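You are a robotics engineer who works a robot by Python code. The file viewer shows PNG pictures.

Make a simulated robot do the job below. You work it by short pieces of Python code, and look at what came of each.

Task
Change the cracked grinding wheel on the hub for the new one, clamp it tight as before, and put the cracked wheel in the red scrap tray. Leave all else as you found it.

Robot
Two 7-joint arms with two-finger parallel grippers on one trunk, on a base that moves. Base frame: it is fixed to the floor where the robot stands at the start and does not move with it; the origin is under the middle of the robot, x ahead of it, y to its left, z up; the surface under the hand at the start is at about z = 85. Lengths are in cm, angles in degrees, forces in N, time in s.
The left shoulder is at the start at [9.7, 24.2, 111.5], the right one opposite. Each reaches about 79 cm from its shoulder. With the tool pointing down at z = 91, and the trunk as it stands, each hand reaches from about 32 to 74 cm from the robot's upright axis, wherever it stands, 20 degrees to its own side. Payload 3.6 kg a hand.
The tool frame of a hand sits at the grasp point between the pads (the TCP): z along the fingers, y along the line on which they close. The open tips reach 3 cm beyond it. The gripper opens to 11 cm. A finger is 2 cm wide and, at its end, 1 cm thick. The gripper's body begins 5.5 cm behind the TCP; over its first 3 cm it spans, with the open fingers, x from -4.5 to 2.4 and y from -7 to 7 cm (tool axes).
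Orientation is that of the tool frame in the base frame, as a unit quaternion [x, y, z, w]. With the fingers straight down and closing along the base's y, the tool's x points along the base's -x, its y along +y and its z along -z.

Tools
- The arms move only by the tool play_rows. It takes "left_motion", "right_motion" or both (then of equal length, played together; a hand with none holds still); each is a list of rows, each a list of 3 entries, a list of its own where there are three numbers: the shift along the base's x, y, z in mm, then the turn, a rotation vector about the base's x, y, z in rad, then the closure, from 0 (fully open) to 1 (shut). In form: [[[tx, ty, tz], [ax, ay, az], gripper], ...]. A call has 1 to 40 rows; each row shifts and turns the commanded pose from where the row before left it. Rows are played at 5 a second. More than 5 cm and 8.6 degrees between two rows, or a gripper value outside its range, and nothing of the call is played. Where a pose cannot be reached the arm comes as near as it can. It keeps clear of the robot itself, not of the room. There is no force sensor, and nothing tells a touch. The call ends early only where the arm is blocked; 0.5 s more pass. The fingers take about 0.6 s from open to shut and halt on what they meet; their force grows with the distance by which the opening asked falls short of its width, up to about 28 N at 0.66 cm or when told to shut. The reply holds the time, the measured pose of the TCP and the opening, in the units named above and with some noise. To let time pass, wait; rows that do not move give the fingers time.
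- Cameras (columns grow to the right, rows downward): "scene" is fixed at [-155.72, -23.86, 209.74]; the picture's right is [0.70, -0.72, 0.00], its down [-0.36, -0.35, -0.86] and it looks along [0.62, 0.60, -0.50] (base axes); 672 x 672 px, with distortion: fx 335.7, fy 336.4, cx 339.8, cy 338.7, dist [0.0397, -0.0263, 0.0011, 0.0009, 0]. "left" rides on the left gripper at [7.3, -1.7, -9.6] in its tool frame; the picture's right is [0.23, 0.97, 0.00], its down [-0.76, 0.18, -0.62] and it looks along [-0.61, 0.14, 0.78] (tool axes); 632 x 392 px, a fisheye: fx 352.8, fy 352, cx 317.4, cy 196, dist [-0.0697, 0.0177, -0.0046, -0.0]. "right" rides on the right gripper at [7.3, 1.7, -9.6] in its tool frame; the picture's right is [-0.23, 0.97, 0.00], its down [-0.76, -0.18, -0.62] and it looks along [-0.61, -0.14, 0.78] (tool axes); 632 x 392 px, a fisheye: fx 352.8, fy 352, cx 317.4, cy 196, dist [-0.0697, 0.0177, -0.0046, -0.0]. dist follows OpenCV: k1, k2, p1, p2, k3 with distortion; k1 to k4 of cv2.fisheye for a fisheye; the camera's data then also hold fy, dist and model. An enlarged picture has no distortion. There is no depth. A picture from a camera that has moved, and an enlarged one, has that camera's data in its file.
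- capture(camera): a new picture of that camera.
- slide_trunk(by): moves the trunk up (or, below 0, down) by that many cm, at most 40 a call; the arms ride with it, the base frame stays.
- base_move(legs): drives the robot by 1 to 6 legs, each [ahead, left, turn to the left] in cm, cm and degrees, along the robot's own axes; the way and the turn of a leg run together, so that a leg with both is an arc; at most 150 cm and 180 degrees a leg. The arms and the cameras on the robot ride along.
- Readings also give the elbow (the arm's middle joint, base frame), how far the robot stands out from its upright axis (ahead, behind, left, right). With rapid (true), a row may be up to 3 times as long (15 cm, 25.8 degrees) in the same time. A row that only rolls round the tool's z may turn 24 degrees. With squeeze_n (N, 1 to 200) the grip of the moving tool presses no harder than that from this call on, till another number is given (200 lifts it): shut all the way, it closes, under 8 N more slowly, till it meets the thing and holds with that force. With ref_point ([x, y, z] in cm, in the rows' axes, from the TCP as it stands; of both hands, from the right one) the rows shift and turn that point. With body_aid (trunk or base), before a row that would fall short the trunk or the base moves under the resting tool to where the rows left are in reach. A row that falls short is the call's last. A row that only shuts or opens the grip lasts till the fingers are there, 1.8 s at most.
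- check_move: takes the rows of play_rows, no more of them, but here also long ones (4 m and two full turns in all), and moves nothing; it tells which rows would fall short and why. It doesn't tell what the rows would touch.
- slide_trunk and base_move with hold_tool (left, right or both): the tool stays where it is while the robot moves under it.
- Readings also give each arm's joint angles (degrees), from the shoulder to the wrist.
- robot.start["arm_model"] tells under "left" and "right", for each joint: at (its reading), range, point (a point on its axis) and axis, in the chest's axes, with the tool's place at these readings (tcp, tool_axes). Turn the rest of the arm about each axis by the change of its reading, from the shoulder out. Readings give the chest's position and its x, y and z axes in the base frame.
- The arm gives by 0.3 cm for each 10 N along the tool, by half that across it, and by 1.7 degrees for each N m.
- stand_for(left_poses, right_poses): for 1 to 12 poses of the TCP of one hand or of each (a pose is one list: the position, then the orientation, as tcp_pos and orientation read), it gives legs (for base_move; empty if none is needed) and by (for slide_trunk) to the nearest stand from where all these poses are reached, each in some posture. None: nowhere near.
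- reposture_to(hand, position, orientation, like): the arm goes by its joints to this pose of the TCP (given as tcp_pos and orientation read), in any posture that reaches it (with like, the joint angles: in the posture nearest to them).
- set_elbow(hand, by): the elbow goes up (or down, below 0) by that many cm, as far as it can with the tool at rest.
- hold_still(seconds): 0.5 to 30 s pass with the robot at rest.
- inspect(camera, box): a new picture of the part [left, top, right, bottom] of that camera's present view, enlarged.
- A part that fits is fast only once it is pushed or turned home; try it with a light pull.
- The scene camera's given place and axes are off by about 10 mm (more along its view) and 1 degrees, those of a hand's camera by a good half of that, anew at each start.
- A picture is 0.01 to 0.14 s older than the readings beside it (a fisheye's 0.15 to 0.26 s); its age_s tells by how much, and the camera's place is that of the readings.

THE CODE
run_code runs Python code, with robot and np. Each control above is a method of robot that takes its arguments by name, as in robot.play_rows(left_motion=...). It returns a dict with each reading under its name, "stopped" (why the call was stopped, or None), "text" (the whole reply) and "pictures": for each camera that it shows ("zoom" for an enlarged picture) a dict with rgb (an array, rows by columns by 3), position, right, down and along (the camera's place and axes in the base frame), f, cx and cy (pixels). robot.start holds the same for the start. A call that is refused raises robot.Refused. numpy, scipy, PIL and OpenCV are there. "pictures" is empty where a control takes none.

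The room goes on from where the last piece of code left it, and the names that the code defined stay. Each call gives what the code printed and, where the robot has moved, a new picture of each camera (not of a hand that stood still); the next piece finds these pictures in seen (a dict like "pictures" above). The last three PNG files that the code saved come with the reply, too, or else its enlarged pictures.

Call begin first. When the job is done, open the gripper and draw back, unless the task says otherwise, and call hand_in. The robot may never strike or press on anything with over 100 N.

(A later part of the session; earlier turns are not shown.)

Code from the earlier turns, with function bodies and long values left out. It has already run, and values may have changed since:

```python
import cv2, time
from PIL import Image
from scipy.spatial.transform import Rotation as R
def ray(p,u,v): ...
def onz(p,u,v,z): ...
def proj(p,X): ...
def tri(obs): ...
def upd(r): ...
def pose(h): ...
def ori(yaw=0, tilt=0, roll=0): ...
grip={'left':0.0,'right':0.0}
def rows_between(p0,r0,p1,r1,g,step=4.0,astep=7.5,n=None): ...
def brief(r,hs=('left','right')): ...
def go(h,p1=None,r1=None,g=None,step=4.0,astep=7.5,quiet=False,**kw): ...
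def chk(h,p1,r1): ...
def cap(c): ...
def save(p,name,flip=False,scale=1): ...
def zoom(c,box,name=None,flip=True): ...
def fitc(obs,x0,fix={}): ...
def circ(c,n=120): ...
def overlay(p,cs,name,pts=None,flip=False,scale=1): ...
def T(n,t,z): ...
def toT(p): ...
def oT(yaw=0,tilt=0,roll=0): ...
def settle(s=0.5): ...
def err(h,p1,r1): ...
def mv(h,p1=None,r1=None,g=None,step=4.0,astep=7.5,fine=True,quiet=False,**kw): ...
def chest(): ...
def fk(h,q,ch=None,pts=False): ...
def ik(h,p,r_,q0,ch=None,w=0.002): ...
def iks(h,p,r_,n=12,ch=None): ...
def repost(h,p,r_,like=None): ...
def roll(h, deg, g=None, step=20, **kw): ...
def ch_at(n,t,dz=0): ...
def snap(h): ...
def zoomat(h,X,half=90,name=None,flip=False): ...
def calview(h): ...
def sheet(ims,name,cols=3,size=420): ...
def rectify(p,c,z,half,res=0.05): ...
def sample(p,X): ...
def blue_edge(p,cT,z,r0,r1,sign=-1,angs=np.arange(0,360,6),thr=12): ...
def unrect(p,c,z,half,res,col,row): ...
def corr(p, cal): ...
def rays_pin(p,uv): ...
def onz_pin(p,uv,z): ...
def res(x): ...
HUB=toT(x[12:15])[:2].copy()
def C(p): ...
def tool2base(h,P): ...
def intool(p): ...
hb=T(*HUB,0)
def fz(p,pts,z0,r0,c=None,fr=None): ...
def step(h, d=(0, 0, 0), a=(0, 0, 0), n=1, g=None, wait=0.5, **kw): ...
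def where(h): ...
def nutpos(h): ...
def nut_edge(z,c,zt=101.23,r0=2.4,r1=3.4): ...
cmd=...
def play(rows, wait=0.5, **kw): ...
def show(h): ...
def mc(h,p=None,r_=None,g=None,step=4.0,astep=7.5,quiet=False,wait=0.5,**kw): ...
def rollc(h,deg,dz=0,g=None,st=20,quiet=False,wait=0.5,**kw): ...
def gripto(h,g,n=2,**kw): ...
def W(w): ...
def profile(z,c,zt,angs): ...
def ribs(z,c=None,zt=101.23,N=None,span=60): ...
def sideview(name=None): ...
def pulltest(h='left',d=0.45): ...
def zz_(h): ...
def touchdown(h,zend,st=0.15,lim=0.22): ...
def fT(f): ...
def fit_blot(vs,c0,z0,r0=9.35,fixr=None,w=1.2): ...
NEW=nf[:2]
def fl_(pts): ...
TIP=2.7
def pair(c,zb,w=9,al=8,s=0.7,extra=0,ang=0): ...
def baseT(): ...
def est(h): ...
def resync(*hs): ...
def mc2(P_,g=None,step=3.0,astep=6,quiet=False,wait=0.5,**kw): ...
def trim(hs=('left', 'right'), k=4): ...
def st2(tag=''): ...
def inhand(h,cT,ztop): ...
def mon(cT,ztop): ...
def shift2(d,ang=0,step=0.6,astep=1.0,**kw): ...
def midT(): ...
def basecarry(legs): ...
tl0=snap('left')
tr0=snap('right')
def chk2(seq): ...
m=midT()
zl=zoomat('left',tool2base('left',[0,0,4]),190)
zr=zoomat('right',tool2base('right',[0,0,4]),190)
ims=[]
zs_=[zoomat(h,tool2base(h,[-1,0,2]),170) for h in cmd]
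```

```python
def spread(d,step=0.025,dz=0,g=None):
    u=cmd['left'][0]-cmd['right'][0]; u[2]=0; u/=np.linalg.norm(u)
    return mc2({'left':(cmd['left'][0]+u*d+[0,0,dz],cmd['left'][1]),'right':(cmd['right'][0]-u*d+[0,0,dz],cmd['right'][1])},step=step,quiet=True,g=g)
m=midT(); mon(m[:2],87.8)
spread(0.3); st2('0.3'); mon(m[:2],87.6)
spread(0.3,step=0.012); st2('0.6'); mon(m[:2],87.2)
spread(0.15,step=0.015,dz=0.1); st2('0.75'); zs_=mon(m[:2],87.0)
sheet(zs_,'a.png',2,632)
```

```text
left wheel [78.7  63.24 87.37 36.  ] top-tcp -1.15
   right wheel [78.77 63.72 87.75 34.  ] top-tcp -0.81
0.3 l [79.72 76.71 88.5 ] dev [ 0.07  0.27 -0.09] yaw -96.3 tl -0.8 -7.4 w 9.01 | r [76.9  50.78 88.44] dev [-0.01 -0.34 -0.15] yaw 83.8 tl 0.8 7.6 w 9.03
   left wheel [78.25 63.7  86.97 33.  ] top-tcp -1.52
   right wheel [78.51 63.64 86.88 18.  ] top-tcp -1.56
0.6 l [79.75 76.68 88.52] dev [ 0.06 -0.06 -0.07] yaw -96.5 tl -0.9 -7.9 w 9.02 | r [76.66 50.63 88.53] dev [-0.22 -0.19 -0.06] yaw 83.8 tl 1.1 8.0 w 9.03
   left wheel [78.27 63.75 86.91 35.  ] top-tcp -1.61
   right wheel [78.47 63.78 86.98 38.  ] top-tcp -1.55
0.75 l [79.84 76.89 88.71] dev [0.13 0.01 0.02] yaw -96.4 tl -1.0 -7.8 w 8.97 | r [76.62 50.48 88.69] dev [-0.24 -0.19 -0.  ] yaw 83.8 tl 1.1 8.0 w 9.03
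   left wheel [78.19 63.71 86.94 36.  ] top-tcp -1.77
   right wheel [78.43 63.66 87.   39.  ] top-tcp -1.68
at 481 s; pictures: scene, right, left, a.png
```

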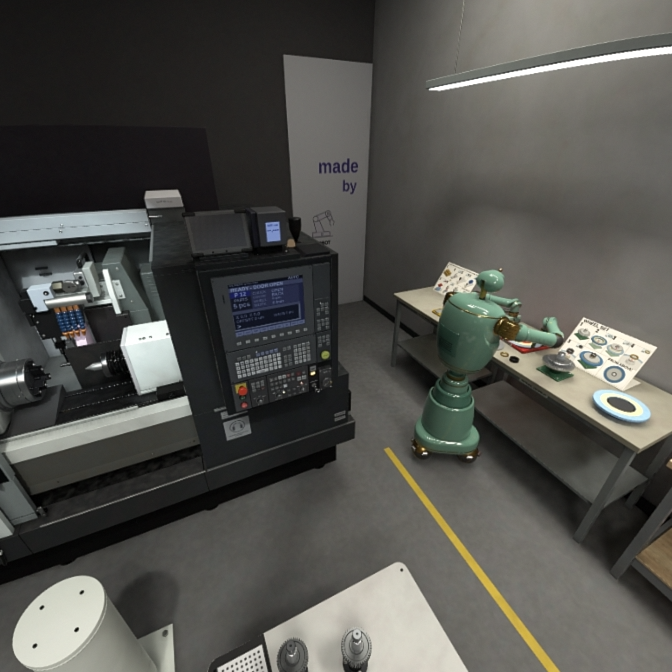

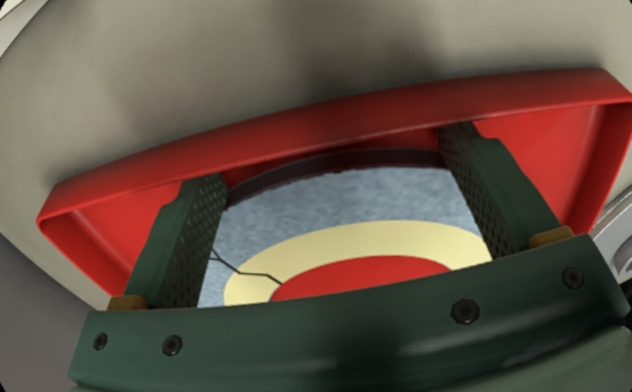

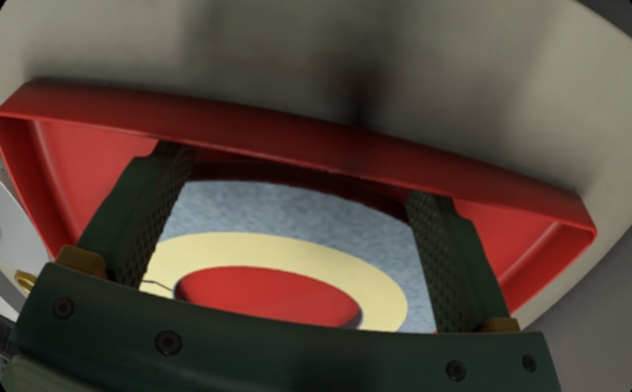

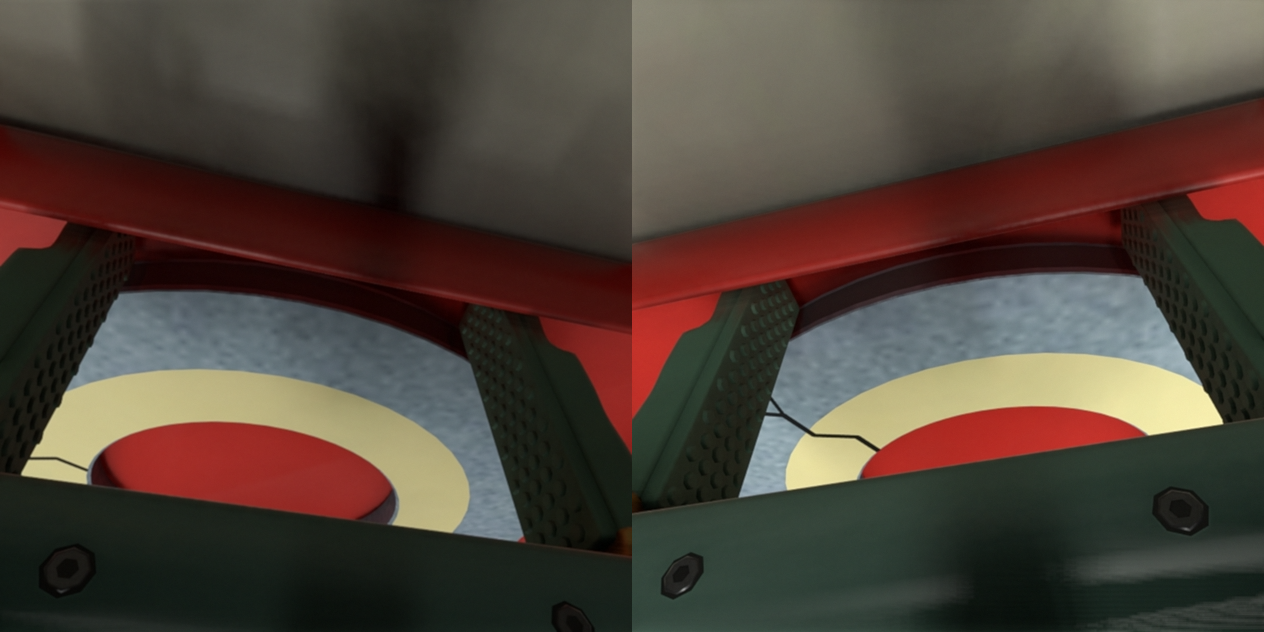

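```python
mc2({h:(cmd[h][0]+[0,0,0.15],cmd[h][1]) for h in cmd},g=W(10),quiet=True)
mc2({h:(cmd[h][0],cmd[h][1]) for h in cmd},g=W(10.8),quiet=True)
spread(0.1,step=0.8,dz=4); st2('up')
spread(0.0,step=2.5,dz=14); st2('up')
pl=snap('left'); pr=snap('right')
for zt in (88,):
    save(rectify(C(pl),(78.6,63.7),87.8,22,0.08),'a.png')
```

```text
up l [79.94 76.9  92.75] dev [ 0.23 -0.08 -0.09] yaw -96.5 tl -1.2 -7.6 w 10.76 | r [76.53 50.27 92.81] dev [-0.32 -0.3  -0.04] yaw 83.8 tl 1.0 7.9 w 10.79
up l [ 79.84  76.83 106.6 ] dev [ 0.12 -0.15 -0.24] yaw -96.5 tl -1.1 -7.7 w 10.76 | r [ 76.75  50.24 106.81] dev [-0.1  -0.33 -0.03] yaw 83.8 tl 1.0 7.9 w 10.79
at 489 s; pictures: scene, right, left, a.png
```

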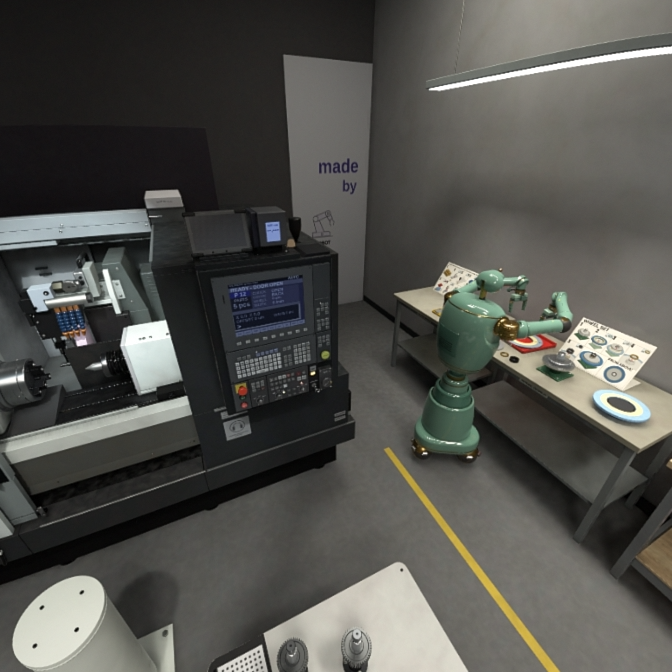

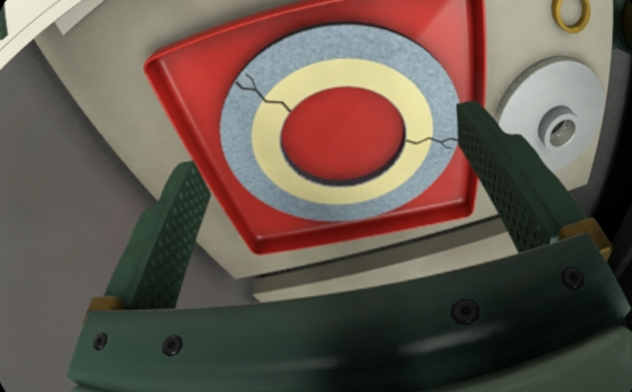

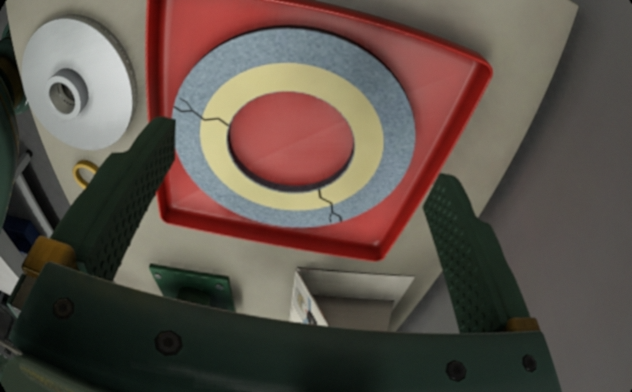

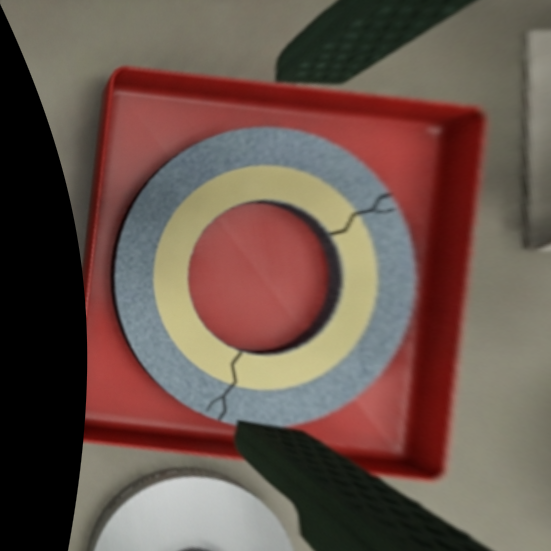

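```python
mc2(pair((68,63.5),107,extra=1.2,al=15),g=W(9),quiet=True)
b=baseT(); print(b)
r=upd(robot.base_move(legs=[[11.5-b[0],0,0],[0,8-b[1],0]])); settle(1); print(r['stopped'],baseT())
resync('left','right')
mc2(pair(HUB,104,extra=1.2,al=15)); trim(); mc2(pair(HUB,104,extra=1.2,al=15))
hl=zoomat('left',T(*HUB,95),120); hr=zoomat('right',T(*HUB,95),120)
sheet([hl,hr],'a.png',2,632)
```

```text
[18.31 63.26 -0.1 ]
None [11.65  8.66  0.  ]
left [ 62.64  41.   105.57 -89.82  -0.05 -14.72   8.97] cmd-meas [-0.35  0.14  0.1 ] [-0.11 -0.1  -0.16] j [103.1, 60.7, -84.2, 92.2, -111.2, 111.5, 86.8]
right [ 62.24  12.38 105.69  90.03   0.14  14.81   8.99] cmd-meas [ 0.05  0.07 -0.02] [0.02 0.14 0.01] j [96.4, 9.1, -74.2, 81.1, -126.0, 110.3, 125.9]
trim left [ 0.19 -0.11 -0.08] [0.11 0.1  0.16]
trim right [ 0.04 -0.01 -0.05] [-0.03 -0.15  0.06]
left [ 62.2   41.14 105.68 -90.16   0.03 -14.93   8.97] cmd-meas [ 0.09  0.   -0.01] [0.11 0.07 0.14] j [103.0, 61.5, -83.9, 93.2, -111.1, 111.5, 86.8]
right [ 62.23  12.5  105.82  90.12   0.13  14.8    8.99] cmd-meas [ 0.07 -0.05 -0.15] [ 0.03  0.15 -0.08] j [96.4, 9.0, -74.2, 81.2, -125.9, 110.3, 126.1]
at 504 s; pictures: scene, right, left, a.png
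```

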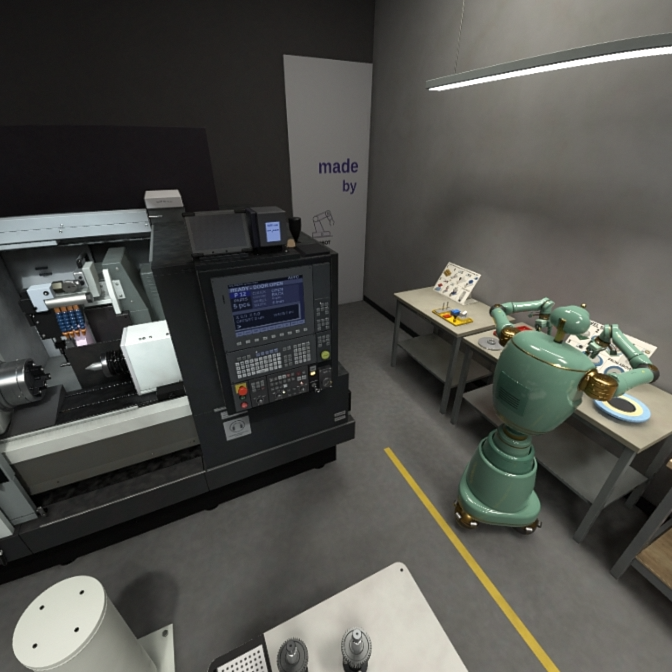

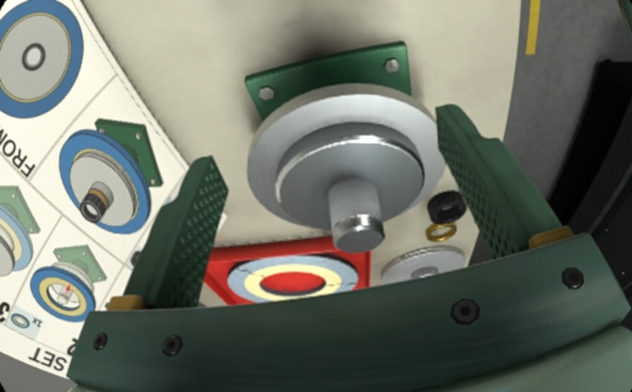

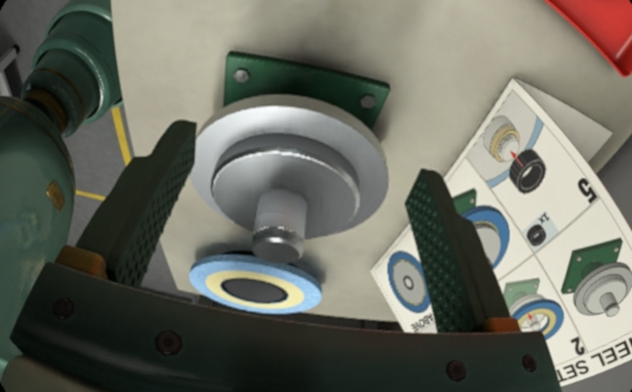

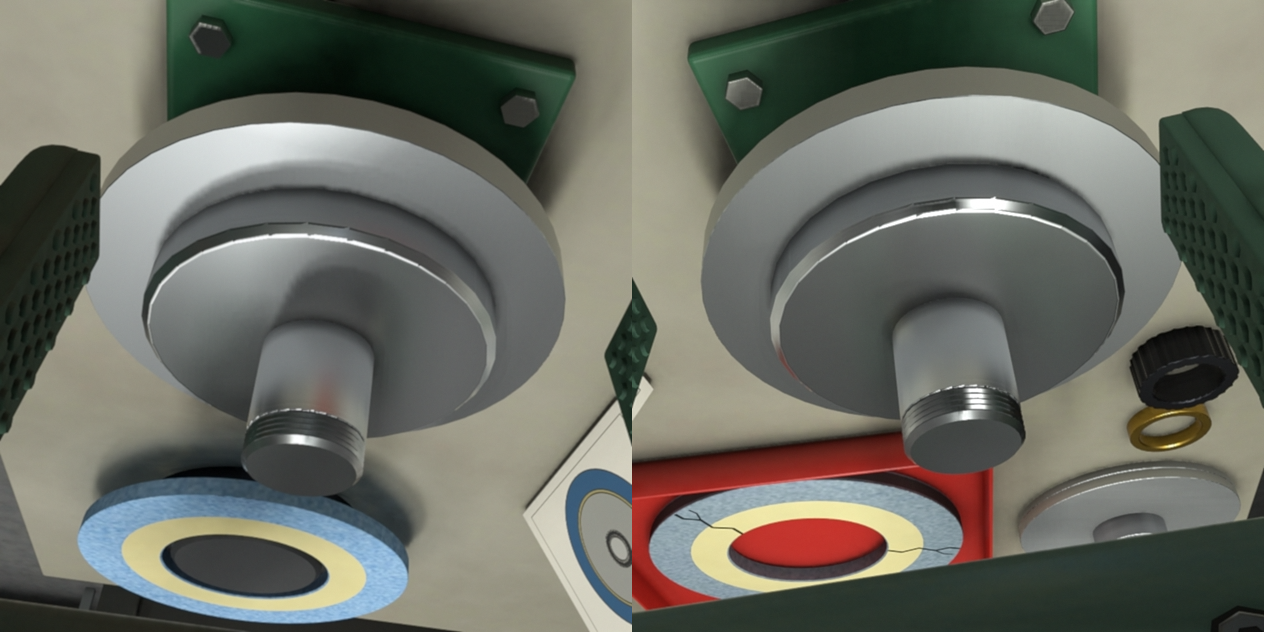

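```python
def R2(pts): return [(u-632,v) for u,v in pts]
print('flange top',fT(fitc([(C(hl),[(100,200),(150,155),(220,129),(300,122),(400,137),(490,183),(550,245),(565,295),(545,360),(480,410),(400,434),(130,350)]),(C(hr),R2([(701,275),(730,205),(800,145),(880,108),(970,95),(1060,109),(1130,148),(1182,260),(1140,335),(740,360),(820,403),(880,416)]))],[*hb[:2],93.6,8.8])))
print('seat chamfer low',fT(fitc([(C(hl),[(142,315),(165,265),(220,233),(300,222),(380,235),(450,272),(490,320),(496,355),(480,392)]),(C(hr),R2([(770,325),(790,275),(850,228),(920,202),(980,197),(1050,210),(1100,242),(1124,290),(1112,335)]))],[*hb[:2],95,6.3])))
print('seat top',fT(fitc([(C(hl),[(148,322),(170,278),(230,244),(300,235),(380,248),(440,280),(480,325),(487,360),(470,395),(200,402)]),(C(hr),R2([(779,330),(800,282),(860,238),(920,215),(980,209),(1050,222),(1095,250),(1117,295),(1100,345),(830,398)]))],[*hb[:2],95.2,6.1])))
mc2(pair(NEW,104,extra=1.2,al=15)); mc2(pair(NEW,97,extra=1.2,al=15)); trim(); mc2(pair(NEW,97,extra=1.2,al=15))
vl=zoomat('left',T(*NEW,89.4),170); vr=zoomat('right',T(*NEW,89.4),170)
print(fit_blot([vl],NEW,89.4,fixr=9.35)); print(fit_blot([vr],NEW,89.4,fixr=9.35)); print(fit_blot([vl,vr],NEW,89.4))
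sheet([vl,vr],'a.png',2,632)
```

```text
flange top [62.32 26.8  93.65  8.77  0.1 ]
seat chamfer low [62.35 26.79 95.24  6.32  0.05]
seat top [62.3  26.74 95.48  6.02  0.08]
left [ 61.08   3.19 105.69 -90.16   0.03 -14.93   8.97] cmd-meas [ 0.45 -0.13 -0.02] [0.11 0.07 0.14] j [101.1, 8.7, -80.8, 82.4, -117.2, 102.9, 131.8]
right [ 61.3  -25.79 105.8   89.98  -0.17  15.15   8.99] cmd-meas [ 0.22  0.15 -0.13] [-0.33 -0.17 -0.03] j [96.9, 63.4, -75.2, 93.9, -116.1, 117.1, 83.1]
left [ 61.3    3.17  98.74 -90.16   0.03 -14.93   8.97] cmd-meas [ 0.23 -0.12 -0.07] [0.11 0.07 0.14] j [93.7, 9.4, -83.6, 83.4, -120.8, 96.5, 133.9]
right [ 61.51 -25.79  98.85  89.98  -0.17  15.15   8.99] cmd-meas [ 0.02  0.15 -0.18] [-0.33 -0.17 -0.03] j [87.0, 64.1, -74.7, 95.0, -115.1, 106.0, 86.6]
trim left [-0.18 -0.05  0.1 ] [-0.11 -0.07 -0.14]
trim right [-0.07 -0.08  0.15] [0.33 0.17 0.03]
left [ 61.64   3.06  98.54 -90.16   0.03 -14.93   8.97] cmd-meas [-0.12 -0.    0.13] [0.11 0.07 0.14] j [93.6, 9.1, -83.7, 82.7, -120.8, 96.2, 133.6]
right [ 61.47 -25.45  98.64  90.11   0.03  14.47   8.99] cmd-meas [ 0.05 -0.19  0.03] [ 0.37  0.05 -0.1 ] j [86.9, 63.7, -74.8, 95.4, -115.9, 105.8, 87.4]
[ 61.41 -11.24  89.39   9.35   0.02  46.  ]
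[ 61.57 -11.18  89.56   9.35   0.01  48.  ]
[ 61.5  -11.08  89.49   9.35   0.07  95.  ]
at 515 s; pictures: scene, right, left, a.png
```

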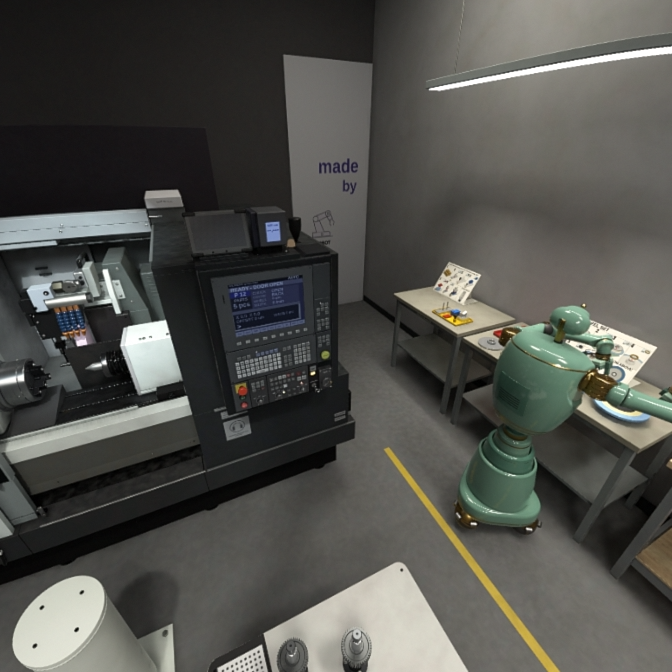

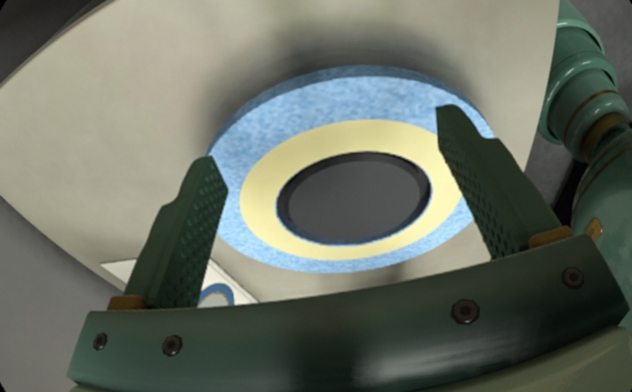

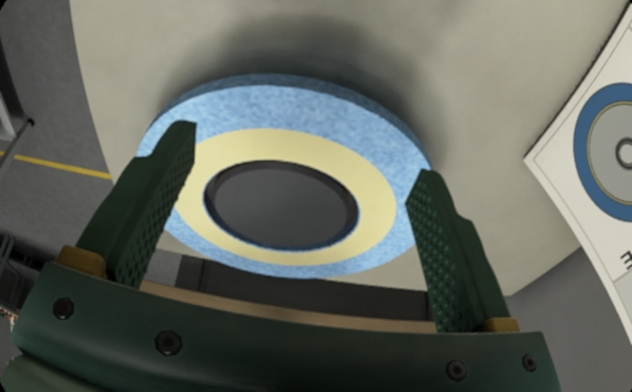

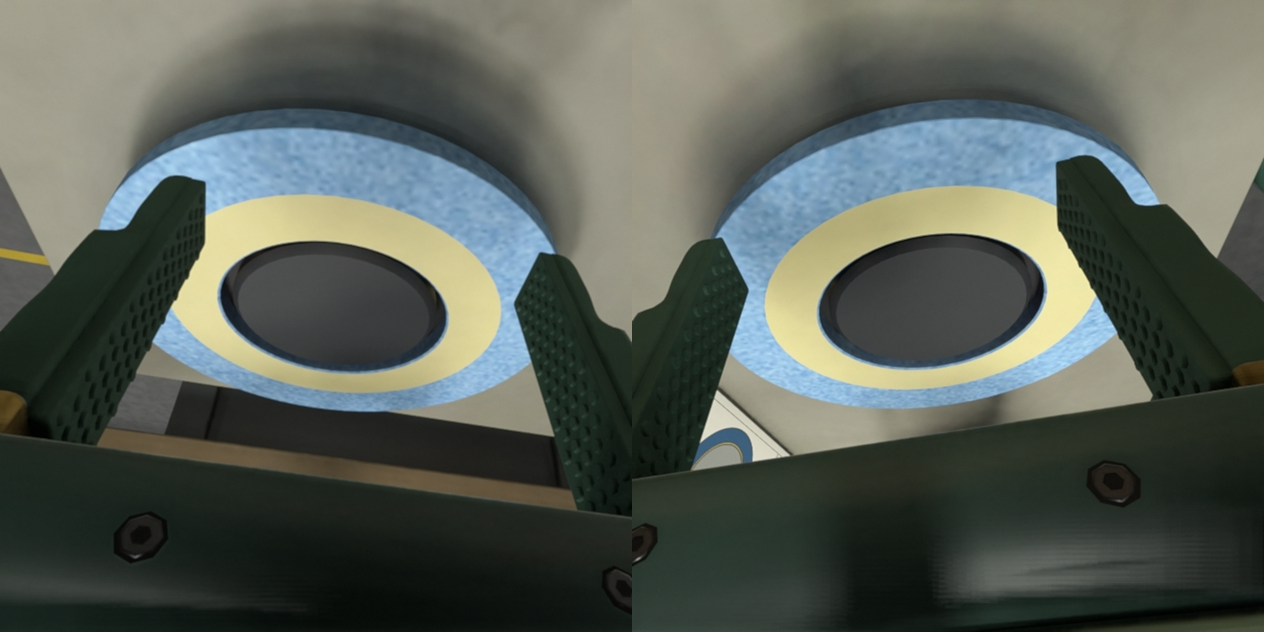

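```python
NEW=np.array([61.5,-11.22])
KW=dict(al=15,s=1.35)
mc2(pair(NEW,88.12,extra=1.0,**KW),step=1.2)
for ex in (0.4,0.15,0,-0.15,-0.3,-0.45,-0.55):
    mc2(pair(NEW,88.12,extra=ex,**KW),step=0.3,quiet=True); st2(ex)
zs_=mon(NEW,89.45); sheet(zs_,'a.png',2,632)
```

```text
left [ 61.44   2.94  89.16 -90.16   0.03 -14.93   8.97] cmd-meas [ 0.06 -0.18  0.01] [0.11 0.07 0.14] j [83.7, 8.1, -87.4, 79.3, -125.5, 87.3, 134.6]
right [ 61.32 -25.04  89.14  90.11   0.03  14.47   8.99] cmd-meas [ 0.18 -0.16  0.03] [ 0.37  0.05 -0.1 ] j [74.7, 61.5, -75.1, 92.9, -116.1, 91.8, 91.0]
0.4 l [61.4   2.2  89.01] dev [-0.1   0.04 -0.15] yaw -90.2 tl 0.0 -14.9 w 8.97 | r [ 61.47 -24.46  88.94] dev [-0.03  0.14 -0.23] yaw 90.1 tl 0.0 14.5 w 8.99
0.15 l [61.51  1.98 88.98] dev [ 0.01  0.07 -0.19] yaw -90.2 tl 0.0 -14.9 w 8.97 | r [ 61.5  -24.26  88.96] dev [ 0.    0.08 -0.21] yaw 90.1 tl 0.0 14.5 w 8.99
0 l [61.44  1.76 89.09] dev [-0.06  0.   -0.08] yaw -90.2 tl 0.0 -14.9 w 8.97 | r [ 61.56 -24.14  89.03] dev [ 0.06  0.06 -0.14] yaw 90.1 tl 0.0 14.5 w 8.99
-0.15 l [61.46  1.73 89.12] dev [-0.04  0.12 -0.05] yaw -90.1 tl 0.0 -14.8 w 8.97 | r [ 61.52 -24.12  89.05] dev [ 0.02 -0.07 -0.11] yaw 90.1 tl -0.0 14.4 w 8.99
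-0.3 l [61.55  1.69 89.07] dev [ 0.05  0.23 -0.1 ] yaw -90.2 tl -0.1 -14.5 w 9.00 | r [ 61.54 -24.18  89.07] dev [ 0.04 -0.28 -0.09] yaw 90.3 tl -0.0 14.2 w 9.04
-0.45 l [61.6   1.7  89.05] dev [ 0.1   0.39 -0.12] yaw -90.3 tl -0.0 -14.4 w 9.01 | r [ 61.53 -24.13  89.06] dev [ 0.03 -0.39 -0.1 ] yaw 90.2 tl 0.0 14.1 w 9.05
-0.55 l [61.58  1.69 89.02] dev [ 0.08  0.48 -0.15] yaw -90.3 tl -0.2 -14.4 w 9.01 | r [ 61.54 -24.15  89.07] dev [ 0.04 -0.5  -0.09] yaw 90.2 tl -0.1 14.0 w 9.05
   left wheel [ 61.32 -11.28  89.52  36.  ] top-tcp 0.5
   right wheel [ 61.64 -11.32  89.47  30.  ] top-tcp 0.4
at 524 s; pictures: scene, right, left, a.png
```

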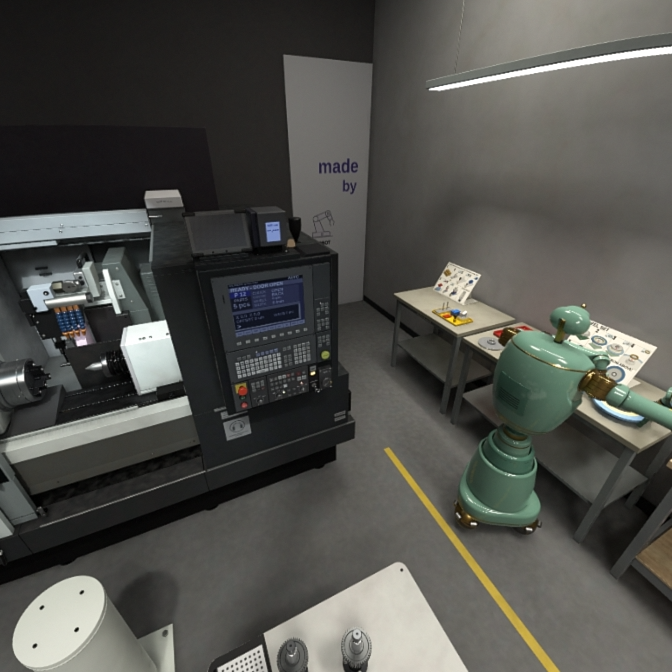

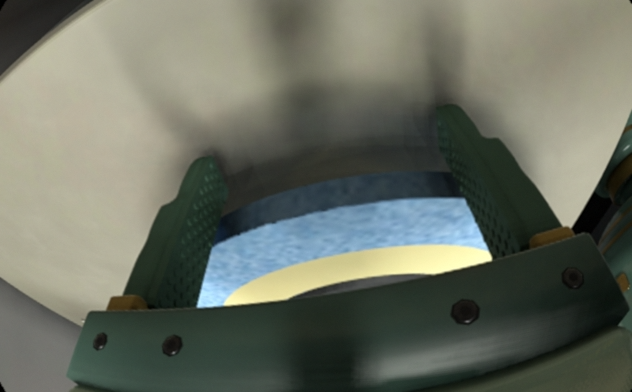

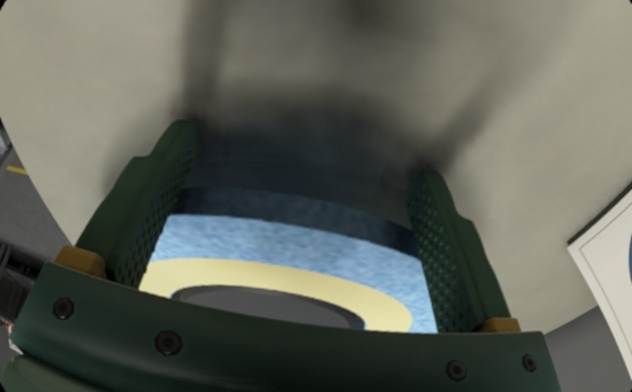

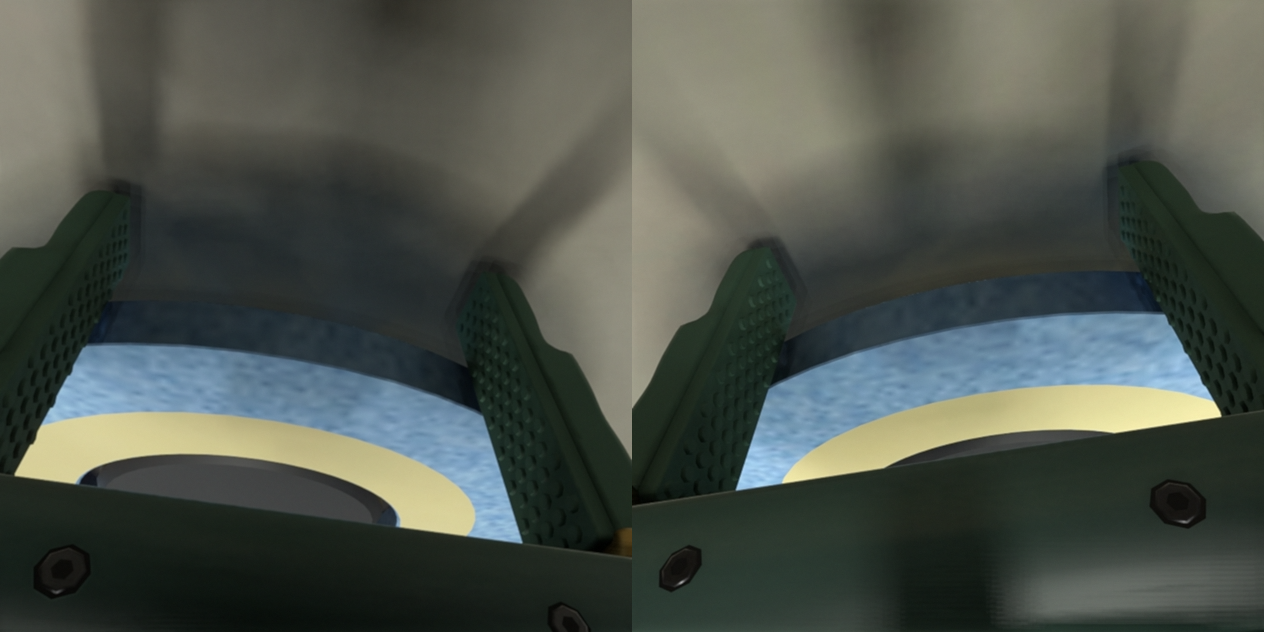

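```python
for dz in (0.7,0.8,1.0):
    shift2([0,0,dz],step=0.2); st2(dz); m=midT(); zs_=mon(m[:2],m[2]+0.45)
settle(4); st2('wait'); zs_=mon(m[:2],m[2]+0.45)
chk2([([0,0,13],0),([0.8,38,0],0),([0,0,-10],0)])
sheet(zs_,'a.png',2,632)
```

```text
0.7 l [61.68  1.67 89.63] dev [ 0.18  0.46 -0.24] yaw -90.2 tl -0.0 -14.2 w 9.01 | r [ 61.75 -24.15  89.57] dev [ 0.25 -0.5  -0.29] yaw 90.2 tl -0.0 13.8 w 9.05
   left wheel [ 61.61 -11.31  90.13  36.  ] top-tcp 0.5
   right wheel [ 61.81 -11.26  90.03  30.  ] top-tcp 0.46
0.8 l [61.61  1.75 90.48] dev [ 0.11  0.55 -0.19] yaw -90.1 tl -0.0 -14.2 w 9.01 | r [ 61.71 -24.1   90.38] dev [ 0.21 -0.46 -0.29] yaw 90.4 tl -0.1 13.9 w 9.05
   left wheel [ 61.42 -11.22  91.04  36.  ] top-tcp 0.56
   right wheel [ 61.61 -11.12  90.71  30.  ] top-tcp 0.33
1.0 l [61.69  1.78 91.39] dev [ 0.19  0.57 -0.27] yaw -90.2 tl -0.0 -14.2 w 9.04 | r [ 61.72 -24.14  91.5 ] dev [ 0.22 -0.5  -0.16] yaw 90.4 tl -0.0 13.8 w 9.03
   left wheel [ 61.47 -11.27  91.81  37.  ] top-tcp 0.42
   right wheel [ 61.64 -11.37  92.03  31.  ] top-tcp 0.53
wait l [61.69  1.78 91.39] dev [ 0.19  0.57 -0.27] yaw -90.2 tl -0.0 -14.2 w 9.04 | r [ 61.72 -24.14  91.5 ] dev [ 0.22 -0.5  -0.16] yaw 90.4 tl -0.0 13.8 w 9.03
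   left wheel [ 61.47 -11.28  91.81  37.  ] top-tcp 0.42
   right wheel [ 61.63 -11.37  92.03  31.  ] top-tcp 0.53
every row is in reach
at 533 s; pictures: scene, right, left, a.png
```

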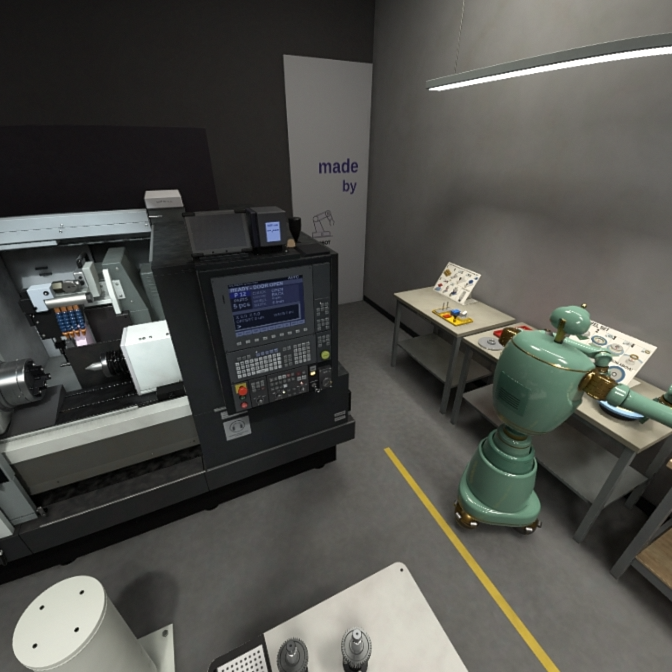

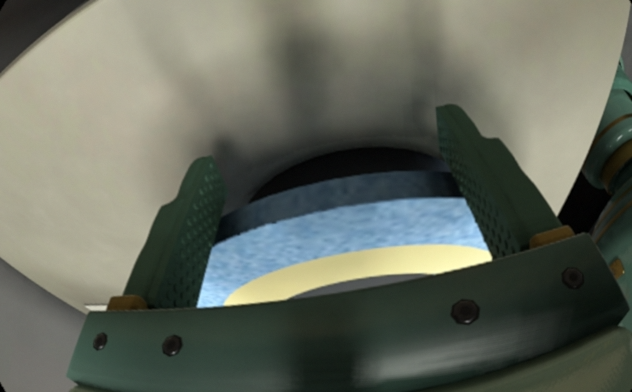

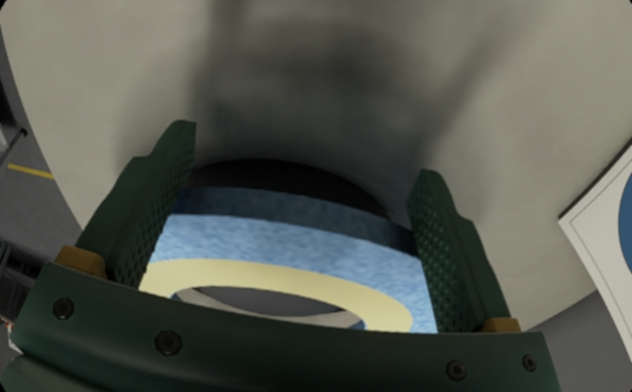

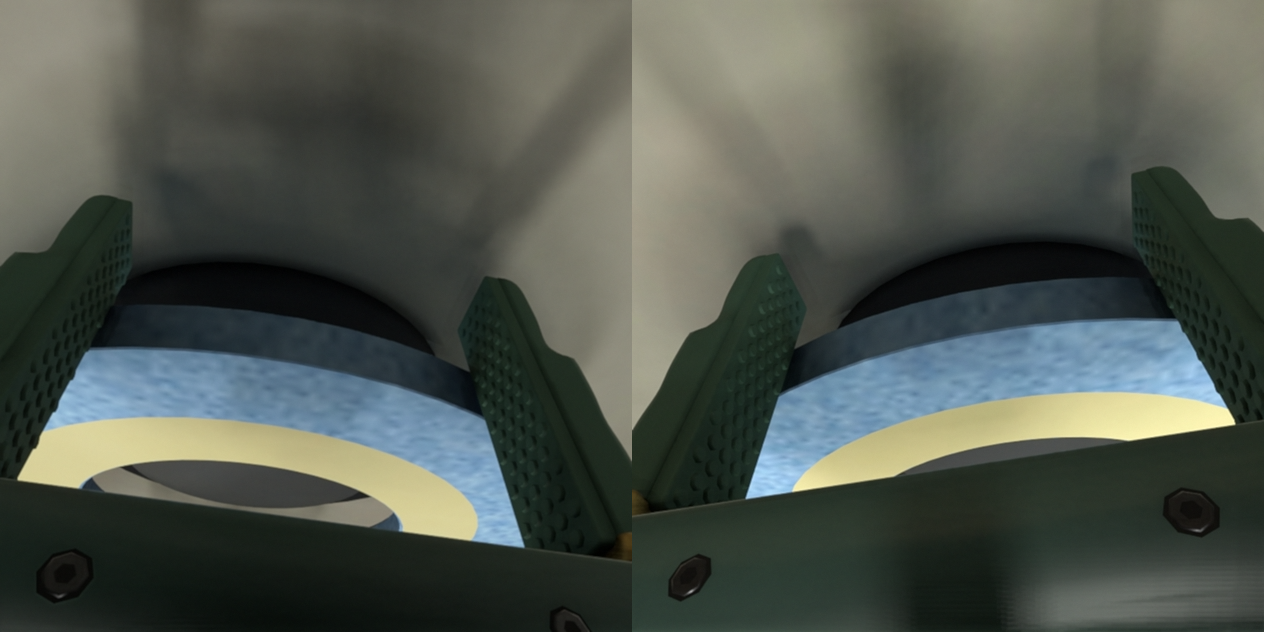

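```python
def glide(d,n=30):
    s_=(1-np.cos(np.linspace(0,np.pi,n+1)))/2; D=T(*d)*10
    rows={h:[[(D*(s_[i+1]-s_[i])).tolist(),[0,0,0],grip[h]] for i in range(n)] for h in cmd}
    return play(rows)
r=glide([0,0,13.5]); st2('up'); m=midT(); zs_=mon(m[:2],m[2]+0.45)
r=glide([0.3,12,0]); st2('1'); m=midT(); zs_=mon(m[:2],m[2]+0.45)
sheet(zs_,'a.png',2,632)
```

```text
up l [ 61.57   1.66 104.93] dev [ 0.07  0.46 -0.24] yaw -90.2 tl -0.1 -14.1 w 9.04 | r [ 61.64 -24.11 104.87] dev [ 0.14 -0.47 -0.3 ] yaw 90.4 tl -0.0 13.8 w 9.03
   left wheel [ 61.48 -11.27 105.36  36.  ] top-tcp 0.44
   right wheel [ 61.59 -11.28 105.28  30.  ] top-tcp 0.41
1 l [ 61.96  13.68 104.83] dev [ 0.16  0.47 -0.34] yaw -90.2 tl -0.2 -14.2 w 9.05 | r [ 61.98 -12.16 104.94] dev [ 0.18 -0.51 -0.23] yaw 90.3 tl -0.2 13.8 w 9.04
   left wheel [ 61.85   0.59 105.29  36.  ] top-tcp 0.46
   right wheel [ 62.08   0.64 105.33  30.  ] top-tcp 0.4
at 547 s; pictures: scene, right, left, a.png
```

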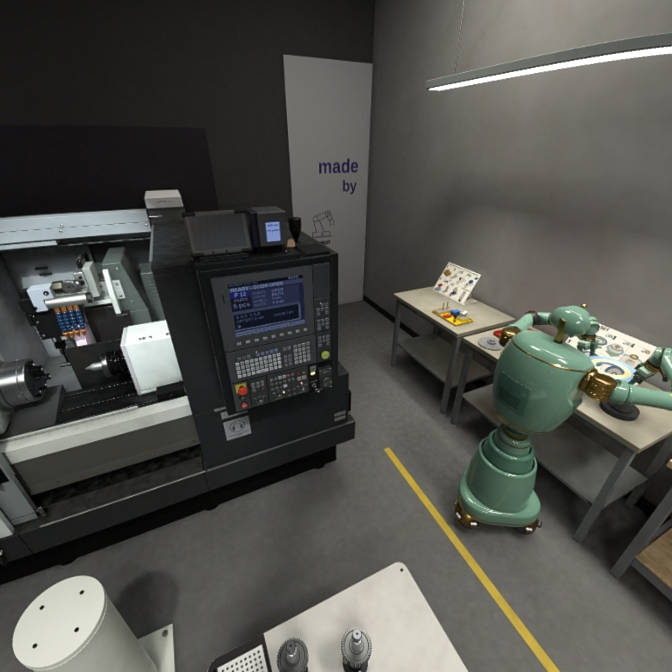

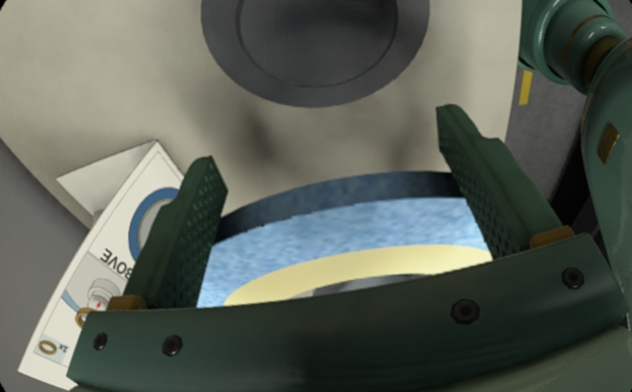

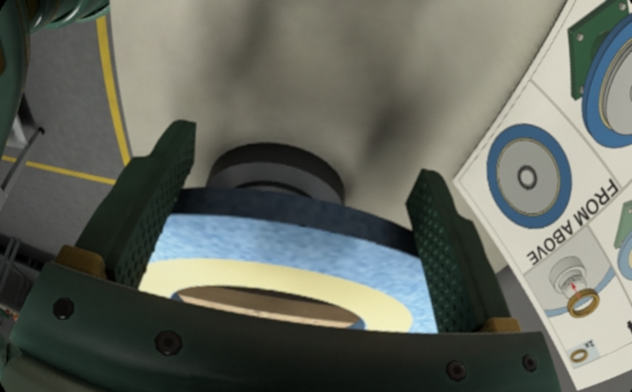

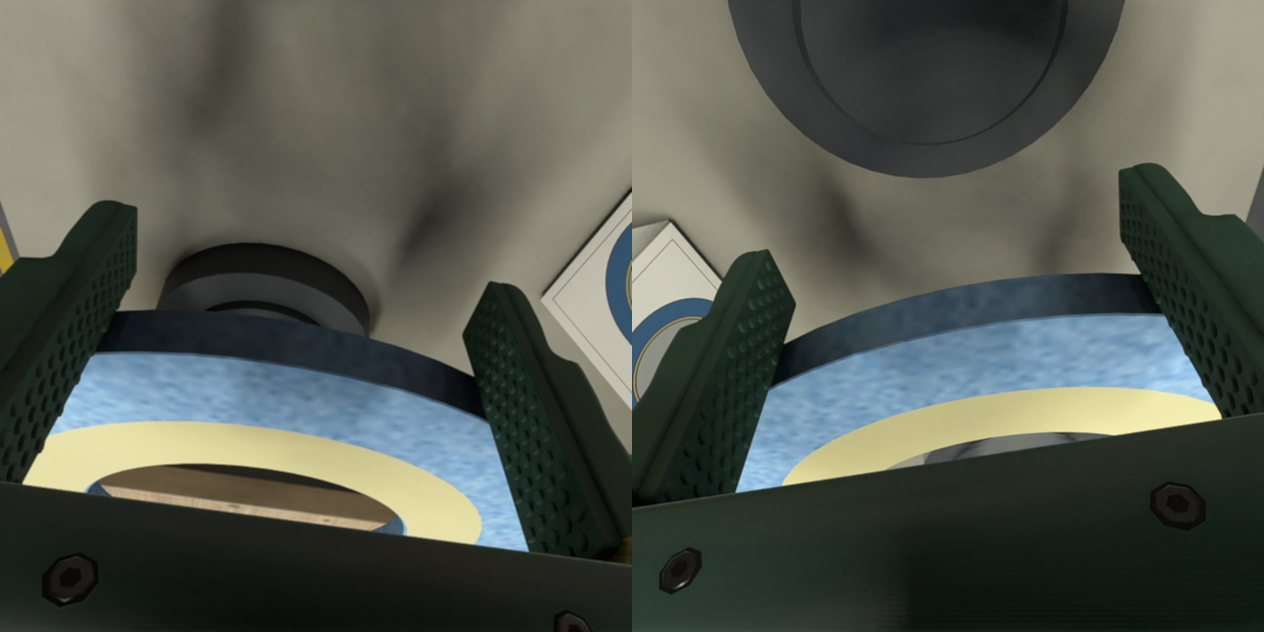

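```python
r=glide([0.15,13,0]); st2('2')
r=glide([0.15,13.08,0]); st2('3'); m=midT(); zs_=mon(m[:2],m[2]+0.45)
assert abs(m[0]-62.3)<0.6 and abs(m[1]-26.8)<0.6
r=glide([0,0,-7.7],n=25); st2('low'); m=midT(); print(m); zs_=mon(m[:2],m[2]+0.45)
ims=[]
for z in zs_:
    overlay(C(z),[[*hb[:2],95.5,6.02],[*hb[:2],93.62,8.77],[*hb[:2],97,2.0]],'t.png'); ims.append(np.array(Image.open('t.png')))
import os; os.remove('t.png')
sheet(ims,'a.png',2,700)
```

```text
2 l [ 62.13  26.82 104.83] dev [ 0.18  0.61 -0.33] yaw -90.0 tl -0.1 -14.3 w 9.05 | r [ 62.22   0.89 104.76] dev [ 0.27 -0.46 -0.4 ] yaw 90.3 tl -0.2 13.8 w 9.04
3 l [ 62.06  39.83 104.73] dev [-0.04  0.55 -0.44] yaw -90.0 tl -0.0 -14.1 w 9.05 | r [ 62.18  14.01 104.87] dev [ 0.08 -0.42 -0.29] yaw 90.6 tl -0.3 13.5 w 9.06
   left wheel [ 62.01  26.97 105.35  38.  ] top-tcp 0.63
   right wheel [ 62.3   26.93 105.33  31.  ] top-tcp 0.46
low l [62.14 39.82 97.18] dev [ 0.04  0.53 -0.28] yaw -90.0 tl -0.1 -14.2 w 9.05 | r [62.19 14.01 97.  ] dev [ 0.09 -0.42 -0.47] yaw 90.3 tl -0.0 13.7 w 9.06
[62.17 26.91 97.09]
   left wheel [62.22 26.85 97.62 37.  ] top-tcp 0.43
   right wheel [62.25 26.92 97.59 30.  ] top-tcp 0.59
at 566 s; pictures: scene, right, left, a.png
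```

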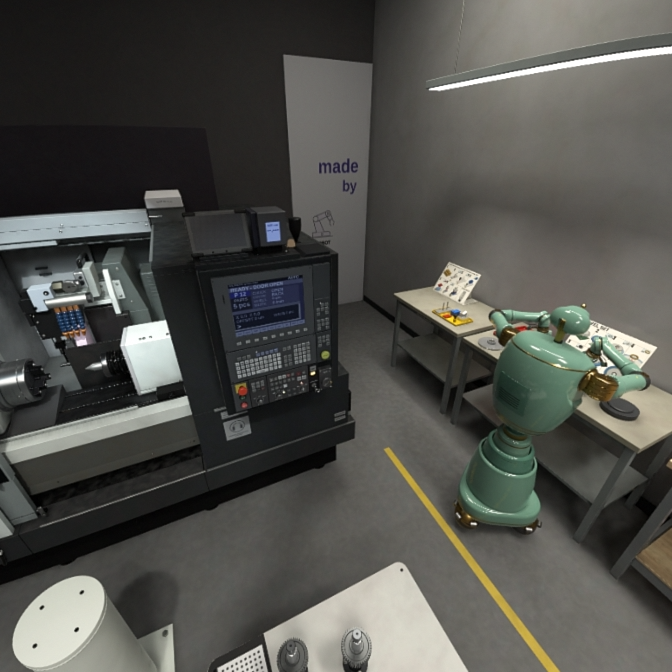

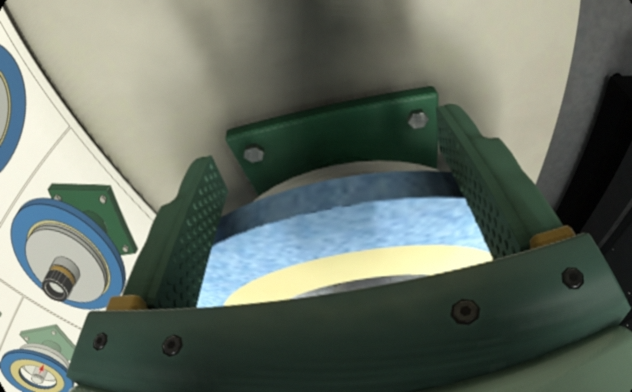

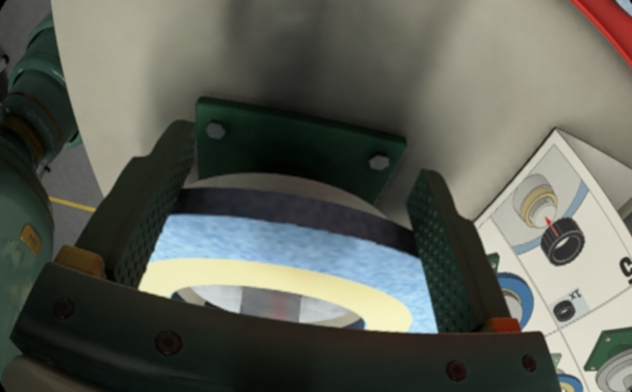

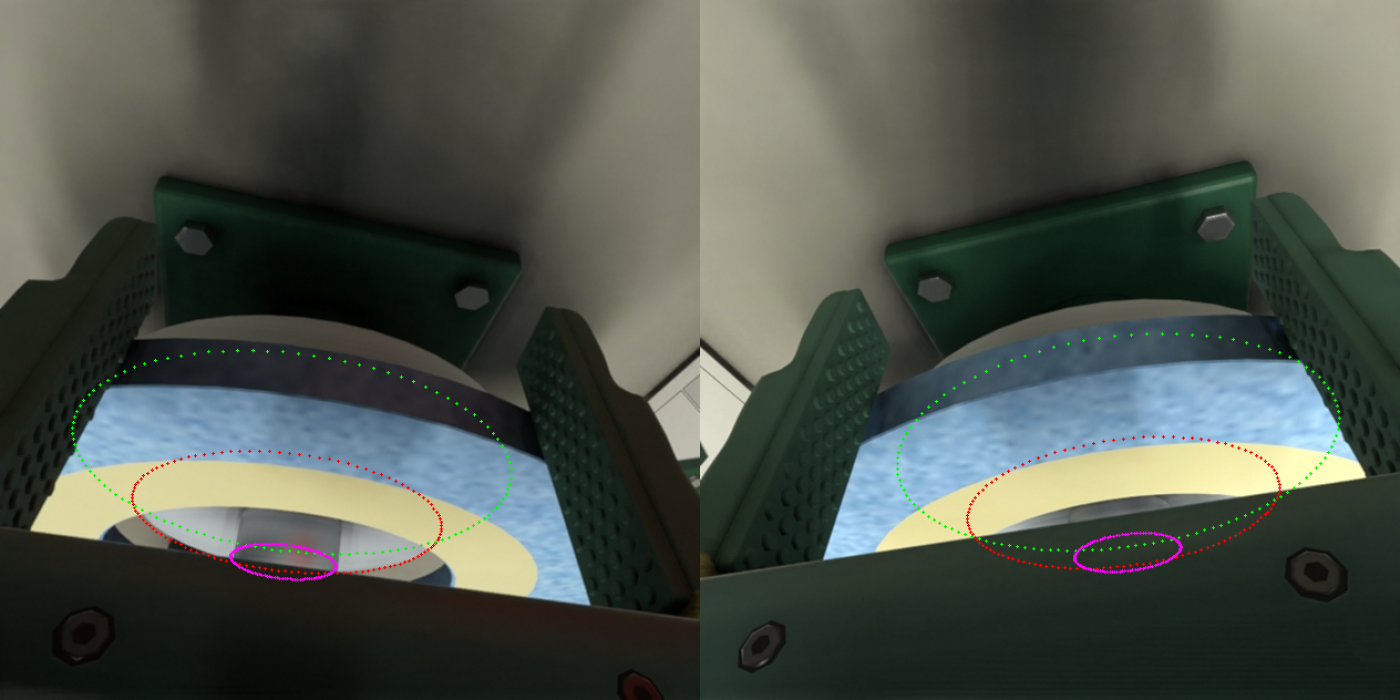

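```python
shift2([0.1,-0.09,-0.5],step=0.2); st2('a')
for i in range(7):
    shift2([0,0,-0.35],step=0.12); st2(i); m=midT()
    if max(est(h)[2]-cmd[h][0][2] for h in cmd)>0.05: break
zs_=mon(m[:2],m[2]+0.45); sheet(zs_,'a.png',2,632)
```

```text
a l [62.21 39.75 96.71] dev [ 0.01  0.56 -0.25] yaw -90.0 tl -0.0 -14.2 w 9.05 | r [62.37 13.91 96.56] dev [ 0.17 -0.43 -0.41] yaw 90.4 tl -0.1 13.7 w 9.06
0 l [62.24 39.69 96.29] dev [ 0.04  0.49 -0.33] yaw -90.0 tl -0.0 -14.2 w 9.05 | r [62.36 13.86 96.24] dev [ 0.16 -0.49 -0.38] yaw 90.4 tl -0.1 13.7 w 9.06
1 l [62.2  39.8  95.99] dev [ 0.    0.6  -0.28] yaw -90.0 tl -0.0 -14.2 w 9.05 | r [62.31 14.   95.83] dev [ 0.11 -0.34 -0.44] yaw 90.4 tl -0.2 13.6 w 9.06
2 l [62.12 39.82 95.66] dev [-0.08  0.62 -0.26] yaw -89.9 tl 0.0 -14.2 w 9.05 | r [62.38 13.96 95.53] dev [ 0.18 -0.39 -0.39] yaw 90.4 tl -0.2 13.6 w 9.06
3 l [62.17 39.82 95.27] dev [-0.03  0.62 -0.29] yaw -90.0 tl -0.1 -14.2 w 9.05 | r [62.32 14.04 95.16] dev [ 0.12 -0.31 -0.41] yaw 90.4 tl -0.2 13.6 w 9.06
4 l [62.26 39.82 94.93] dev [ 0.06  0.63 -0.28] yaw -90.2 tl -0.0 -14.2 w 9.05 | r [62.28 14.01 94.78] dev [ 0.08 -0.34 -0.44] yaw 90.4 tl -0.2 13.6 w 9.06
5 l [62.21 39.79 94.53] dev [ 0.01  0.6  -0.33] yaw -90.2 tl -0.0 -14.2 w 9.05 | r [62.29 13.96 94.45] dev [ 0.09 -0.38 -0.41] yaw 90.3 tl -0.2 13.6 w 9.06
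6 l [62.26 39.75 94.51] dev [ 0.06  0.56 -0.01] yaw -90.2 tl 0.1 -14.2 w 9.05 | r [62.35 13.91 94.5 ] dev [ 0.15 -0.43 -0.01] yaw 90.5 tl -0.1 14.0 w 9.06
   left wheel [62.17 26.86 94.95 39.  ] top-tcp 0.44
   right wheel [62.29 26.82 94.98 31.  ] top-tcp 0.48
at 578 s; pictures: scene, right, left, a.png
```

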